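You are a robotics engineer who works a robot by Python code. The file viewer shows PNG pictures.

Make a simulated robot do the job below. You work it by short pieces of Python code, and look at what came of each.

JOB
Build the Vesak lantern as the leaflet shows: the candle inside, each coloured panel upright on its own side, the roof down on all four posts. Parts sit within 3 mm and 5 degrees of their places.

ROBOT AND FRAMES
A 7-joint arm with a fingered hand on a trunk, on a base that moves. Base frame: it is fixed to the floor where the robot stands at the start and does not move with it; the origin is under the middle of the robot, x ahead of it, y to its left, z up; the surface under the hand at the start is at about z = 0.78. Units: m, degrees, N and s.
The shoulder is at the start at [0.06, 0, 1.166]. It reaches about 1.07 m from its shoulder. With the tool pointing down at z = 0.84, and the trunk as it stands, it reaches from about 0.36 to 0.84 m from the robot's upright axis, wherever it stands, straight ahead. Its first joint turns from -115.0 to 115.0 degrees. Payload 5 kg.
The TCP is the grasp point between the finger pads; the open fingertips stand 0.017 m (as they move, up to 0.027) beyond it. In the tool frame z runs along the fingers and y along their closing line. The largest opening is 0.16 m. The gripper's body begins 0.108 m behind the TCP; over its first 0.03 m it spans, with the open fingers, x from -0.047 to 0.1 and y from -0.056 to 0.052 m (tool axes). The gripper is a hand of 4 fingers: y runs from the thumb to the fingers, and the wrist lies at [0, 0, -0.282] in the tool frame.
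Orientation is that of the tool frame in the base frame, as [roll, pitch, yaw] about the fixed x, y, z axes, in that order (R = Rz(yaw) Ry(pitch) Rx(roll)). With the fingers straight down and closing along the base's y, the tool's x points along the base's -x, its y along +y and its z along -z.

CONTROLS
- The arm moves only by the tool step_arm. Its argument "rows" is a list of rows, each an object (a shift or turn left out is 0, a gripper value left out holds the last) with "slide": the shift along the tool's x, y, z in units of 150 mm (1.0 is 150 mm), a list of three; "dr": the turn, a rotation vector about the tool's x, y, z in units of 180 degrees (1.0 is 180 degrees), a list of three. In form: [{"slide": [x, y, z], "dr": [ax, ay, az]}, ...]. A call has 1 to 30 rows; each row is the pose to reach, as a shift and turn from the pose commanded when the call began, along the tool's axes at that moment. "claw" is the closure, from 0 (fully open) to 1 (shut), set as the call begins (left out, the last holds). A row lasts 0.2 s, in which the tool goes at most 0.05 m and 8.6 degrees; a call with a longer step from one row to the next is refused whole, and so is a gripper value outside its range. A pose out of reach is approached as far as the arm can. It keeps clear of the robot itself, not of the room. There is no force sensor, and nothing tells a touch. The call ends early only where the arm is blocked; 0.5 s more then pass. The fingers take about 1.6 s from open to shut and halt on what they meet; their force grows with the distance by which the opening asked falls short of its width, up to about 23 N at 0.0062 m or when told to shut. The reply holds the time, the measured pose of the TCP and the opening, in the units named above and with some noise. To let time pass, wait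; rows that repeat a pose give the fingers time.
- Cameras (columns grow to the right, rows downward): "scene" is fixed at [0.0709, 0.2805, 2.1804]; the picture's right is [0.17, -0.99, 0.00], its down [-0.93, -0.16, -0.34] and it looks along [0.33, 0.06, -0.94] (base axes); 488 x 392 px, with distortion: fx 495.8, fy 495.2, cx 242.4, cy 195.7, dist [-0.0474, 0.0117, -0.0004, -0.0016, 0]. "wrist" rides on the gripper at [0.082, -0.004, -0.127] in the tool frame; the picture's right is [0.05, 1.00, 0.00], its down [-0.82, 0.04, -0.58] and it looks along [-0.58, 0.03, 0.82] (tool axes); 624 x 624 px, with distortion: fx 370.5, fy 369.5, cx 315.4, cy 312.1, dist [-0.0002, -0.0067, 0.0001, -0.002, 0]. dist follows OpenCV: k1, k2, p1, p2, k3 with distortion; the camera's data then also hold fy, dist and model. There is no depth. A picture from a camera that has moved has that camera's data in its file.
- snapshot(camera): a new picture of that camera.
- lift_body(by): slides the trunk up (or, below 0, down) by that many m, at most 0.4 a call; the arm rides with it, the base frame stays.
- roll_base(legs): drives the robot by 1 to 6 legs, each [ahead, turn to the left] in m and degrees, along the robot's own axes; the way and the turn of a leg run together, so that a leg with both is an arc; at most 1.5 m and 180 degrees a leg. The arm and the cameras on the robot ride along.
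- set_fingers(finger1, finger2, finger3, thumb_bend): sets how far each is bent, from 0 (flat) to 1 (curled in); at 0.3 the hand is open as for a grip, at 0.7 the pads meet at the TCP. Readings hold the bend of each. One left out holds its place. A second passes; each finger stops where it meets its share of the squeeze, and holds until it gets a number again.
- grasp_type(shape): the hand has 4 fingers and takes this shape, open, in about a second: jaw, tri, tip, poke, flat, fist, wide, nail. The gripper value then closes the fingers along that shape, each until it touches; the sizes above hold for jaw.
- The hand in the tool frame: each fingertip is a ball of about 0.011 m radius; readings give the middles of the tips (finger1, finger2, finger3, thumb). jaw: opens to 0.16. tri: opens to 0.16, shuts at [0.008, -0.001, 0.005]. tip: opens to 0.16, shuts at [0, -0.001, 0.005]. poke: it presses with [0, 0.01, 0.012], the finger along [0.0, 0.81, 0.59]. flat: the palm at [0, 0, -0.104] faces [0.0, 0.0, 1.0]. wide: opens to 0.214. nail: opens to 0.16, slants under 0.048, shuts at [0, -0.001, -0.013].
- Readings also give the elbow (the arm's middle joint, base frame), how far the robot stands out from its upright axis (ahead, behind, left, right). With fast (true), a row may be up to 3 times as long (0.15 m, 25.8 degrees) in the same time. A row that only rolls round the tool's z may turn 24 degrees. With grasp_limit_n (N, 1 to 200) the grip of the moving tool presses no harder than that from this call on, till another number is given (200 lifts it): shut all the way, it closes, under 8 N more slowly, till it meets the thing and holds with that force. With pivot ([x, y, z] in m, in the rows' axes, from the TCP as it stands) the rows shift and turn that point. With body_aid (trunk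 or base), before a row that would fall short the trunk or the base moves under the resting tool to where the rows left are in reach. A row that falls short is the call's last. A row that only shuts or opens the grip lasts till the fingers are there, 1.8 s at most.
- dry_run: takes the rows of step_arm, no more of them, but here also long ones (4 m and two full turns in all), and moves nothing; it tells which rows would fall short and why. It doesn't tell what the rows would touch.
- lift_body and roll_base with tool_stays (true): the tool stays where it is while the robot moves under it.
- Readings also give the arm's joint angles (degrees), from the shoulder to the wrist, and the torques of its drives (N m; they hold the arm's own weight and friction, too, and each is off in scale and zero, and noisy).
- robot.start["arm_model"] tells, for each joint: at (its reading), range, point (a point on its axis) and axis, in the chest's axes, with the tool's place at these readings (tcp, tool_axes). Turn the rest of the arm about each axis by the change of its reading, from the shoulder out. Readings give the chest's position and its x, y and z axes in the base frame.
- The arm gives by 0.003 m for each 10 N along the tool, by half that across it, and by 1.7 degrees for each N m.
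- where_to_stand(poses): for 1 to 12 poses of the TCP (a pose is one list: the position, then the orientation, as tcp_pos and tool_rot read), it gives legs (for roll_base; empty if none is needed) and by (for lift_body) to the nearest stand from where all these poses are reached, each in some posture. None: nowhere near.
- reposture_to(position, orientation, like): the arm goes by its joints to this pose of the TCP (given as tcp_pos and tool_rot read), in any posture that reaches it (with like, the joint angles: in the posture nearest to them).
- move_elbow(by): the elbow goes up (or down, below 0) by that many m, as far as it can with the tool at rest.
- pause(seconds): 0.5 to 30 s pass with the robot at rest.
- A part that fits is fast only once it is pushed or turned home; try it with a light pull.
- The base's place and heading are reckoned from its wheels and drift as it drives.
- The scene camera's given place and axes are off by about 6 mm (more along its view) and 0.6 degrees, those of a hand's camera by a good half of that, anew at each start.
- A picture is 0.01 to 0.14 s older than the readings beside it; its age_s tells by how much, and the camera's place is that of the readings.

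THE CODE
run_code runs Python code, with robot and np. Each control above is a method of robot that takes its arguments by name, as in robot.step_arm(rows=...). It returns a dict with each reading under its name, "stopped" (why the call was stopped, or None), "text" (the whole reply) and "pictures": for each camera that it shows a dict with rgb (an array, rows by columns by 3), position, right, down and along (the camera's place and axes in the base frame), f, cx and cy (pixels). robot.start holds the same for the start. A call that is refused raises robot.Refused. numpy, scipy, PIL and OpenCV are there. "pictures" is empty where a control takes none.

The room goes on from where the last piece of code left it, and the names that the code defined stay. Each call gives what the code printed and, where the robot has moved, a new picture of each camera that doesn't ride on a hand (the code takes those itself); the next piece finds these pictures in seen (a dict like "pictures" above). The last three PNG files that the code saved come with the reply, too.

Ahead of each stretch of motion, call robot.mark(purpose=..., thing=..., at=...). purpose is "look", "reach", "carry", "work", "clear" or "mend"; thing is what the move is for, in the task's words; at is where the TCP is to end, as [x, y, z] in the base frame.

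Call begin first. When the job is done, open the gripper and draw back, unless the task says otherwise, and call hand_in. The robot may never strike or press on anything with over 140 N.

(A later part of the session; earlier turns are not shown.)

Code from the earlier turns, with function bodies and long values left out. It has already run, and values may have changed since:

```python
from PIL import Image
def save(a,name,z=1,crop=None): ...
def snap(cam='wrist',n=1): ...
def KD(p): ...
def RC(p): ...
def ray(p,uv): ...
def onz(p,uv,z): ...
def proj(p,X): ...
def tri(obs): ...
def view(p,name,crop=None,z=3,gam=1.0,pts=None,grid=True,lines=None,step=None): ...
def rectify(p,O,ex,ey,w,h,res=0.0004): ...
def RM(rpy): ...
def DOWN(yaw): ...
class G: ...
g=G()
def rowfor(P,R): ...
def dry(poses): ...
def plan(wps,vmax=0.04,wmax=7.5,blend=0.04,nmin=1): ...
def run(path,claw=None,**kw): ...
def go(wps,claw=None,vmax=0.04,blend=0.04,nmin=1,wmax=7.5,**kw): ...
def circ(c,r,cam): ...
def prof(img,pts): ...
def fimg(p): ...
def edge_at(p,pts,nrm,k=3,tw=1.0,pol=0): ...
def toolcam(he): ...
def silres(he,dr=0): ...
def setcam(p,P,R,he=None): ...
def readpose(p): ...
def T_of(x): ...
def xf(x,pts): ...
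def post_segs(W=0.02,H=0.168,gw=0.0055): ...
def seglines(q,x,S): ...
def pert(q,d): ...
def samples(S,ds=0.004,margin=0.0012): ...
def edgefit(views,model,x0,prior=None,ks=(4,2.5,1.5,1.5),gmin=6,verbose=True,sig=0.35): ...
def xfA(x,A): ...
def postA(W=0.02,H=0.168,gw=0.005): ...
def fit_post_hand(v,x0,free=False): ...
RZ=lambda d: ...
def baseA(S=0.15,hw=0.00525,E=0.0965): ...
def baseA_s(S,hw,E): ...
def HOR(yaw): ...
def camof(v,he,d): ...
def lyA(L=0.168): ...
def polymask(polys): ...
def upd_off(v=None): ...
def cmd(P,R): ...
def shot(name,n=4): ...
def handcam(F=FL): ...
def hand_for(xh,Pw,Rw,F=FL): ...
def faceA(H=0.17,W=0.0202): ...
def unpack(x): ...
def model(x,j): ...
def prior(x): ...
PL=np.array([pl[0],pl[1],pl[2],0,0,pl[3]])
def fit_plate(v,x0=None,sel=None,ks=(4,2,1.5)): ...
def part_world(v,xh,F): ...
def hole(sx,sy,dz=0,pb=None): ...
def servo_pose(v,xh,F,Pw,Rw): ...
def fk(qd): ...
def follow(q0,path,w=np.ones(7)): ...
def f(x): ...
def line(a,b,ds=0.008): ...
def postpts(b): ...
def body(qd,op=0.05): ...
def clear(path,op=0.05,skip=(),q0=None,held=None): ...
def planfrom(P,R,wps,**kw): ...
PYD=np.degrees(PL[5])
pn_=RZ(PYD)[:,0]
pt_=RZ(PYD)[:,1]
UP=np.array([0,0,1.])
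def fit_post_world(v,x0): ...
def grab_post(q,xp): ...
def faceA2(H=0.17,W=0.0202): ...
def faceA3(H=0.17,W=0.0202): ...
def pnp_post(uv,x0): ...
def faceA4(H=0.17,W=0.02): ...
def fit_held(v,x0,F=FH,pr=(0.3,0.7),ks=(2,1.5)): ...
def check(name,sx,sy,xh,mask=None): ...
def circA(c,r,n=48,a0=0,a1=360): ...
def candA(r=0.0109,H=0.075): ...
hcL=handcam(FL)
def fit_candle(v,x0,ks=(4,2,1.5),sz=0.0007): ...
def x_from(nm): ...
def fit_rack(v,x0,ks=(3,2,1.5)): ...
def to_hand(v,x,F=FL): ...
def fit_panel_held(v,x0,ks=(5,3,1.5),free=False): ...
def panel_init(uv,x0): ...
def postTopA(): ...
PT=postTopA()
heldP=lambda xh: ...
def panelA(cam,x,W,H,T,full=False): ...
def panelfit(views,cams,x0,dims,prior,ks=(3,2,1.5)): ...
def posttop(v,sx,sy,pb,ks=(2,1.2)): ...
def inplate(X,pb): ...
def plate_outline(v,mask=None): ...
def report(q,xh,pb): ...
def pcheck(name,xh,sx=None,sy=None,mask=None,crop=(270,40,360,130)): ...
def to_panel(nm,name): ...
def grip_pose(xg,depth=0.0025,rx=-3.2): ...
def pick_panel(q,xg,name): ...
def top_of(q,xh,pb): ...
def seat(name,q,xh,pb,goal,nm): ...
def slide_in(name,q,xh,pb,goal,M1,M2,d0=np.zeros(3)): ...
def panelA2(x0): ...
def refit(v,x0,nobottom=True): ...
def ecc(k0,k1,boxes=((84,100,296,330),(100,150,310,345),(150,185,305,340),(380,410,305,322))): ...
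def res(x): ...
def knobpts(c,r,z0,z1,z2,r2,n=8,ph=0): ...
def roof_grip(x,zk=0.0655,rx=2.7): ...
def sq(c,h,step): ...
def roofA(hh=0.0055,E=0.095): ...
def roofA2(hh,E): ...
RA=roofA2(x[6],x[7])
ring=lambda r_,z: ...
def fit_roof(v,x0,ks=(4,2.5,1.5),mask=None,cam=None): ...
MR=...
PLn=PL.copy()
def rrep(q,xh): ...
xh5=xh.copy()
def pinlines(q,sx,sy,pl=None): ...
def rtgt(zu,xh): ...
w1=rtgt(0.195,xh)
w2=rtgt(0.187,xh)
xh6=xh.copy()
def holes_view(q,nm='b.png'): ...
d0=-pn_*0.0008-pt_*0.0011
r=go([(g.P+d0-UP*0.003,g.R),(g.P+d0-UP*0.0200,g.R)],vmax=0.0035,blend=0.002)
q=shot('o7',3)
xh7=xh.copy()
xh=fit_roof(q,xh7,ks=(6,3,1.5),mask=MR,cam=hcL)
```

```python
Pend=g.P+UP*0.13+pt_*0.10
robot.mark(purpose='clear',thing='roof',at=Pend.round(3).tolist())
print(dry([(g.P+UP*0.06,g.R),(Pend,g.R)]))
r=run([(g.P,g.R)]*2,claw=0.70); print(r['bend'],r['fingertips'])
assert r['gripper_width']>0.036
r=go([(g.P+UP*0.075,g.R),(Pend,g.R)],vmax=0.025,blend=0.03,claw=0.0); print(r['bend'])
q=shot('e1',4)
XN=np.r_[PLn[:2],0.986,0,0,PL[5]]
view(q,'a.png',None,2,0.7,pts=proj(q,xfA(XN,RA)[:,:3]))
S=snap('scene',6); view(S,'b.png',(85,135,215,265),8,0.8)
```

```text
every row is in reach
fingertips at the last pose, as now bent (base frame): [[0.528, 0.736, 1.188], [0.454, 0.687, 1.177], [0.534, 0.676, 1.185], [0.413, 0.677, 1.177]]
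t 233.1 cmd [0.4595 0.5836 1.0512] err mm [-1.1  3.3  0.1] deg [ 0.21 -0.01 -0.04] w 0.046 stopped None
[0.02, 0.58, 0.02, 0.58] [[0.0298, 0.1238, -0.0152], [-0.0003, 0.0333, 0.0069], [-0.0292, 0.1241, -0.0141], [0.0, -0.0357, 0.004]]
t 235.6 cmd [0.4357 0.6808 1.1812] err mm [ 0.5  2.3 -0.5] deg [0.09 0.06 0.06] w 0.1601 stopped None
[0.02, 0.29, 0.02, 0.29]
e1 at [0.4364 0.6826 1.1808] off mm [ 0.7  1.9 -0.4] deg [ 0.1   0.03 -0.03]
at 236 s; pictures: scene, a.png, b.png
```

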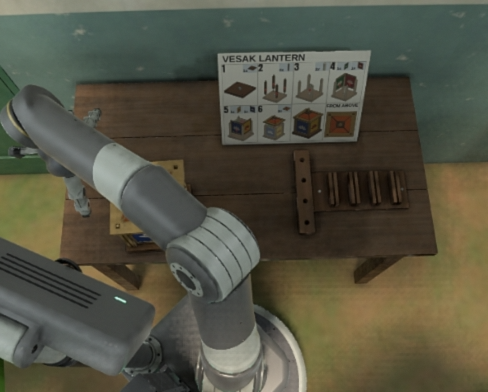

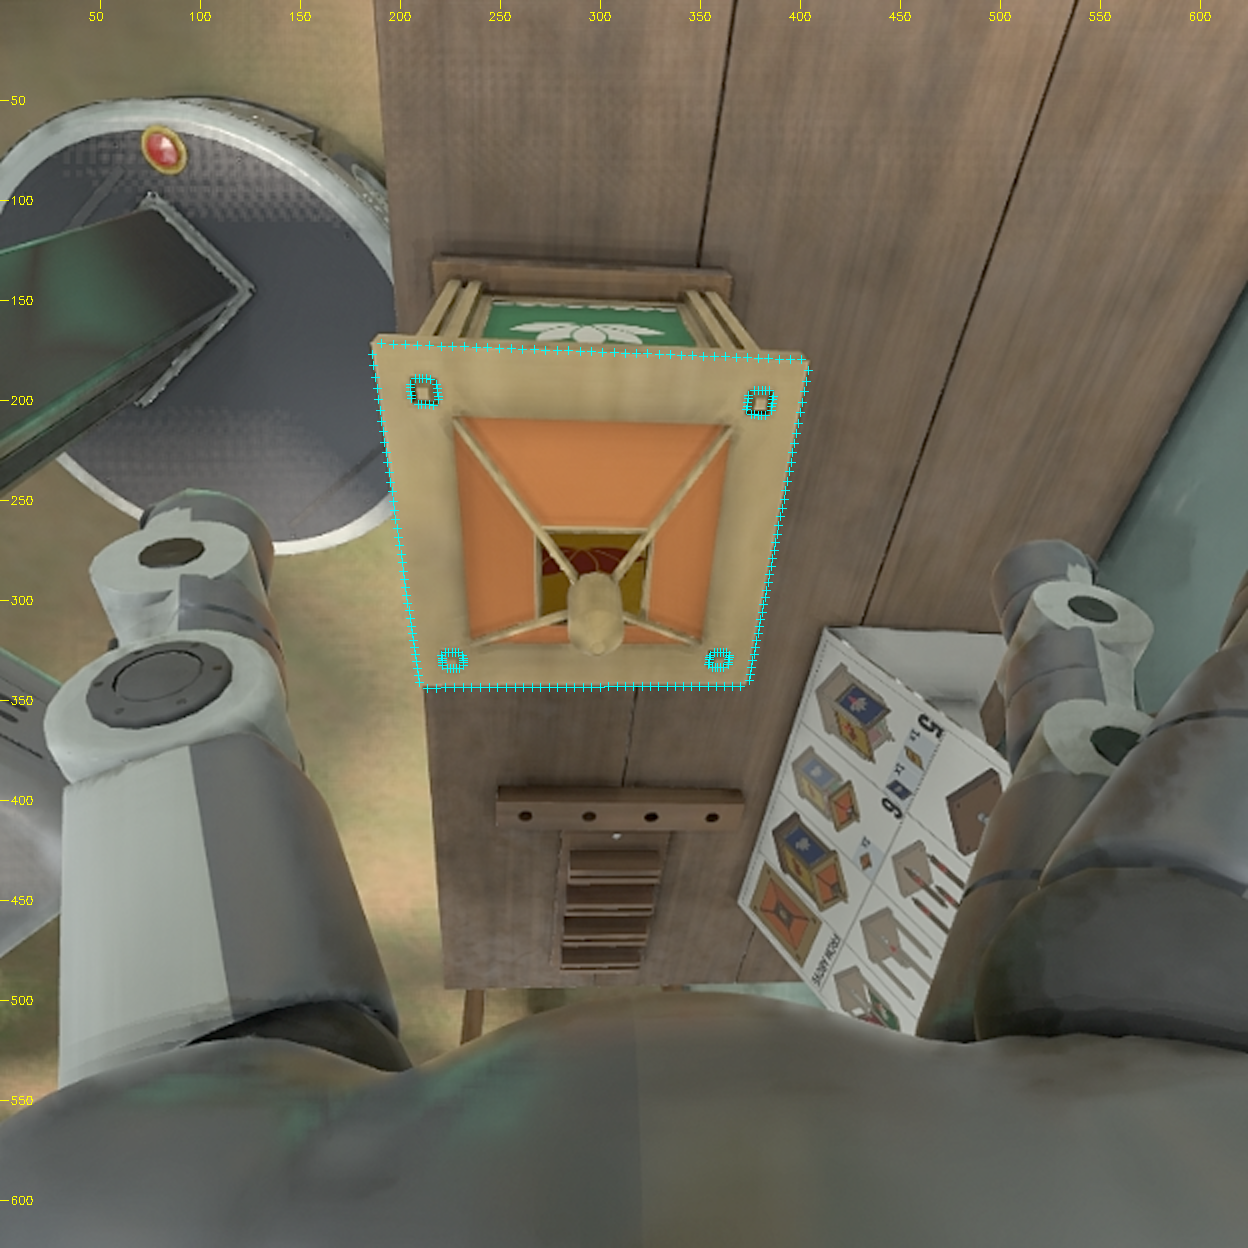

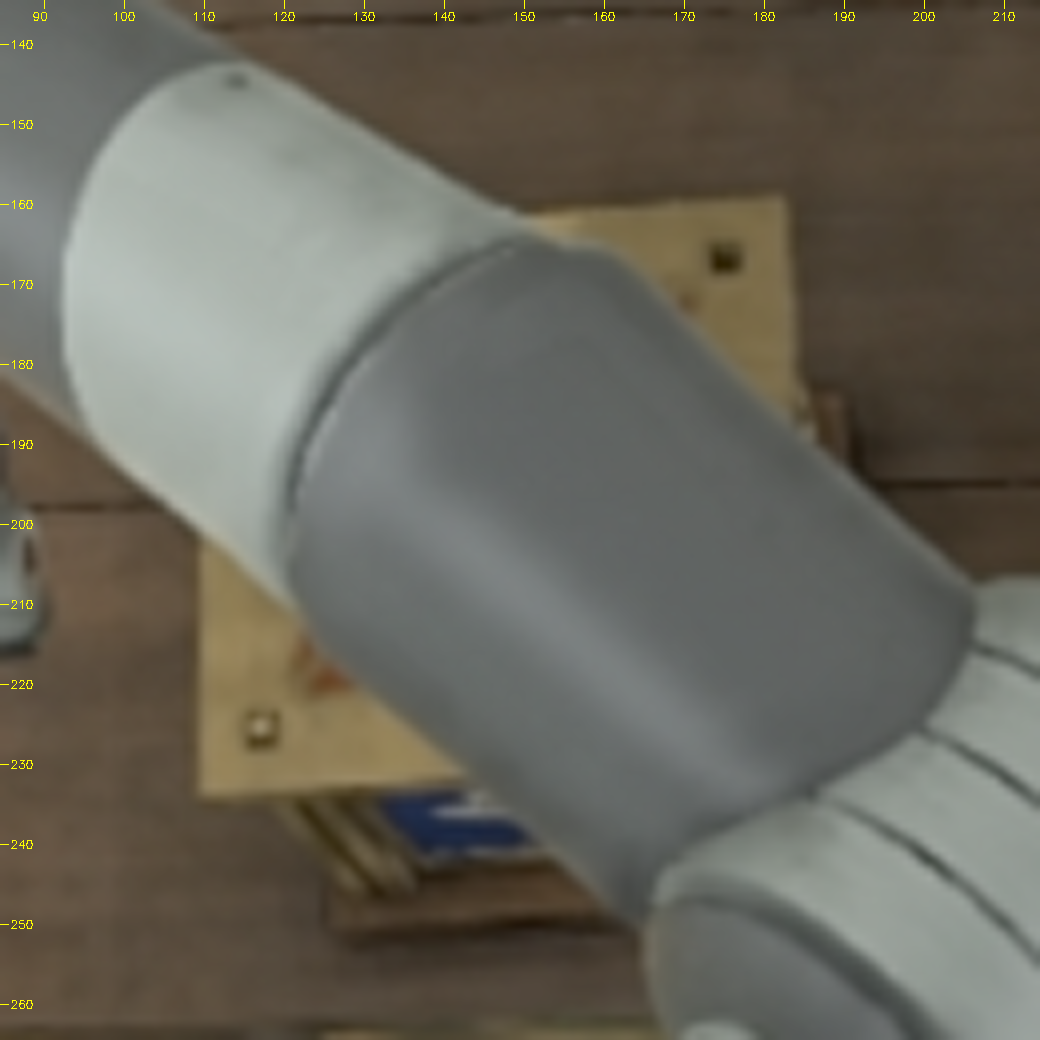

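```python
q=shot('e2',8)
xe=fit_roof(q,XN,ks=(2,1.5,1.2)); print(xe[:3],np.degrees(xe[3:]).round(2),g.sd*1000)
ME=lambda uv:(uv[:,1]<150)
pbe=plate_outline(q,ME); print('plate',pbe[:3],np.degrees(pbe[5])); print('roof in plate frame',inplate(xe[:3],pbe))
tiles=[];t2=[]
for sx,sy in((-1,1),(1,1),(-1,-1),(1,-1)):
    c=proj(q,xf(xe,[sx*0.075,sy*0.075,0]))[0]; x0_,y0_=int(c[0])-14,int(c[1])-14
    view(q,'t.png',(x0_,y0_,x0_+28,y0_+28),12,0.8,grid=False); tiles.append(np.array(Image.open('t.png')))
    p=proj(q,xf(xe,[[sx*0.075+a*0.0025,sy*0.075+b*0.0025,0.004] for a,b in((-1,-1),(1,-1),(1,1),(-1,1))]))
    view(q,'t.png',(x0_,y0_,x0_+28,y0_+28),12,0.8,grid=False,lines=[(p[i],p[(i+1)%4]) for i in range(4)]); t2.append(np.array(Image.open('t.png')))
import os; os.remove('t.png')
Image.fromarray(np.vstack([np.hstack(tiles),np.hstack(t2)])).save('a.png')
view(q,'b.png',(175,115,420,355),5,0.75)
```

```text
e2 at [0.4364 0.6826 1.1808] off mm [ 0.7  1.9 -0.4] deg [ 0.1   0.03 -0.03]
n [217] med abs px [0.12]
[0.4586 0.5843 0.9843] [ 0.1   0.1  13.61] [0.0482 0.0645 0.1207 0.9465 1.5439 0.5444]
n [12] med abs px [0.12]
plate [0.4583 0.5847 0.8019] 13.748280564178042
roof in plate frame [  0.3  -0.5 182.4]
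at 236 s; pictures: a.png, b.png
```

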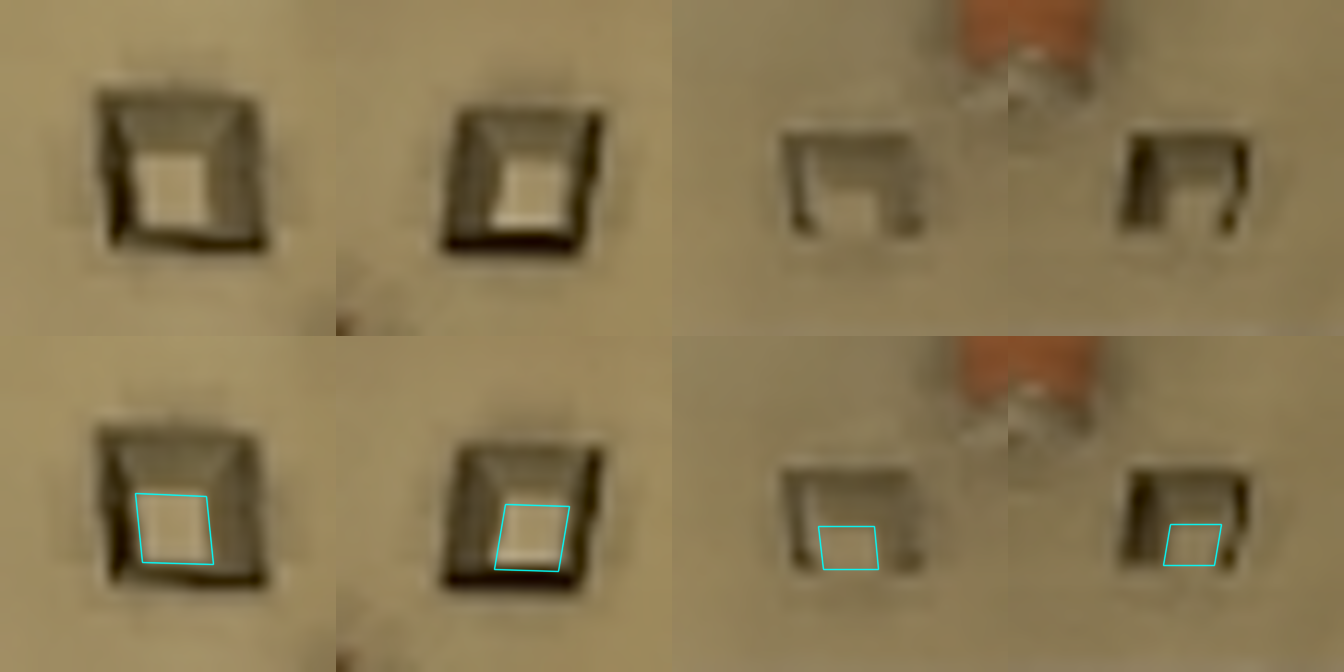

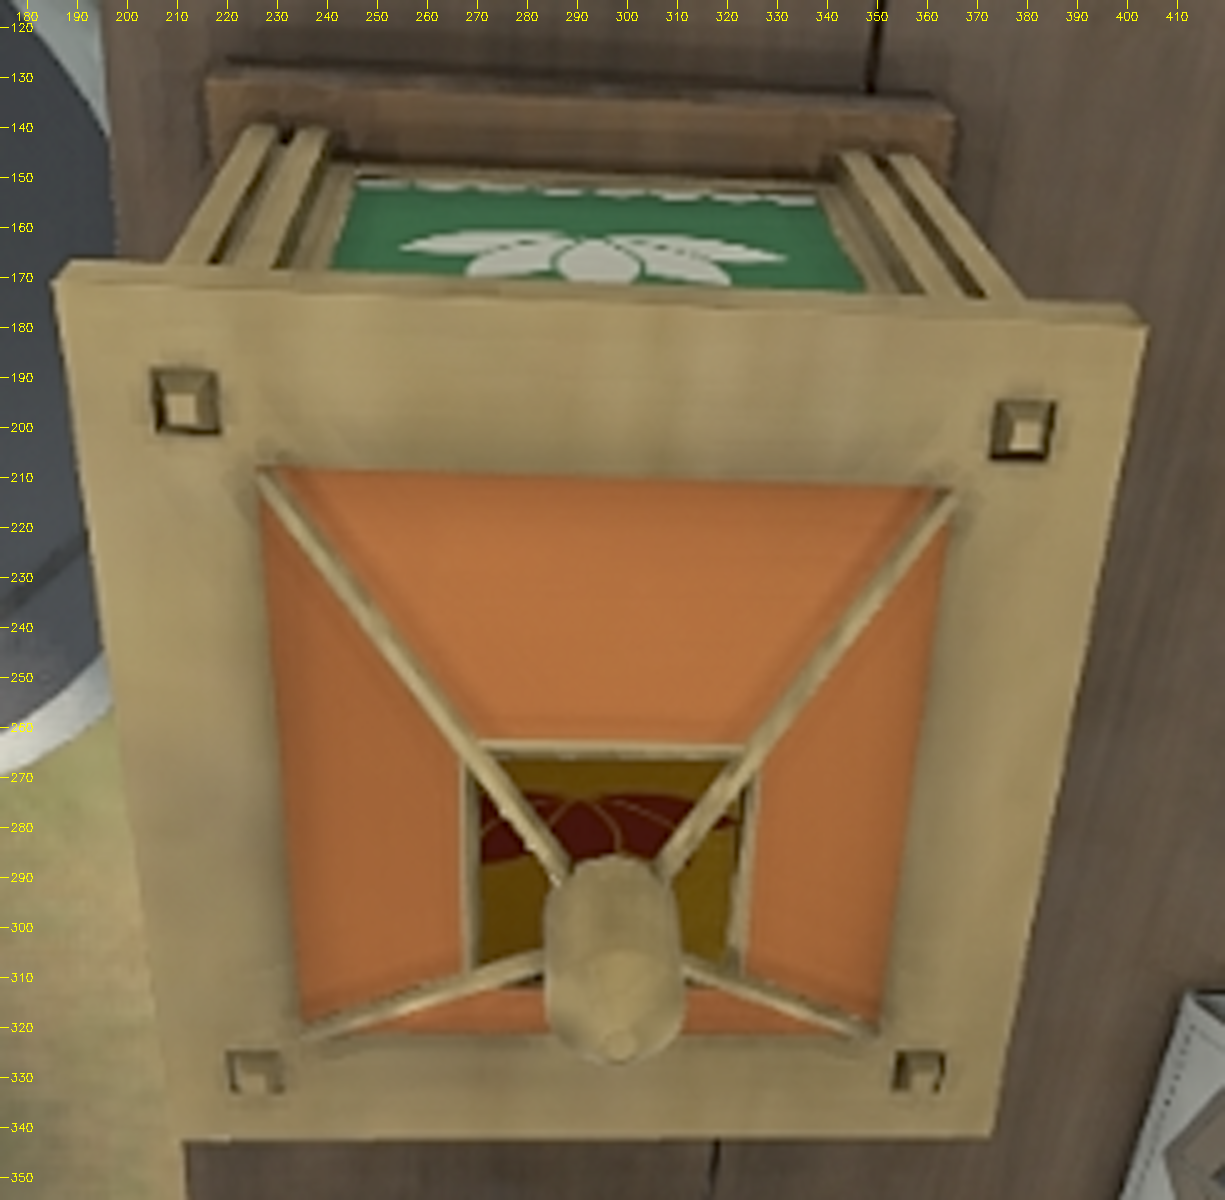

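Request:
hand_in()

```text
Handed in.
```

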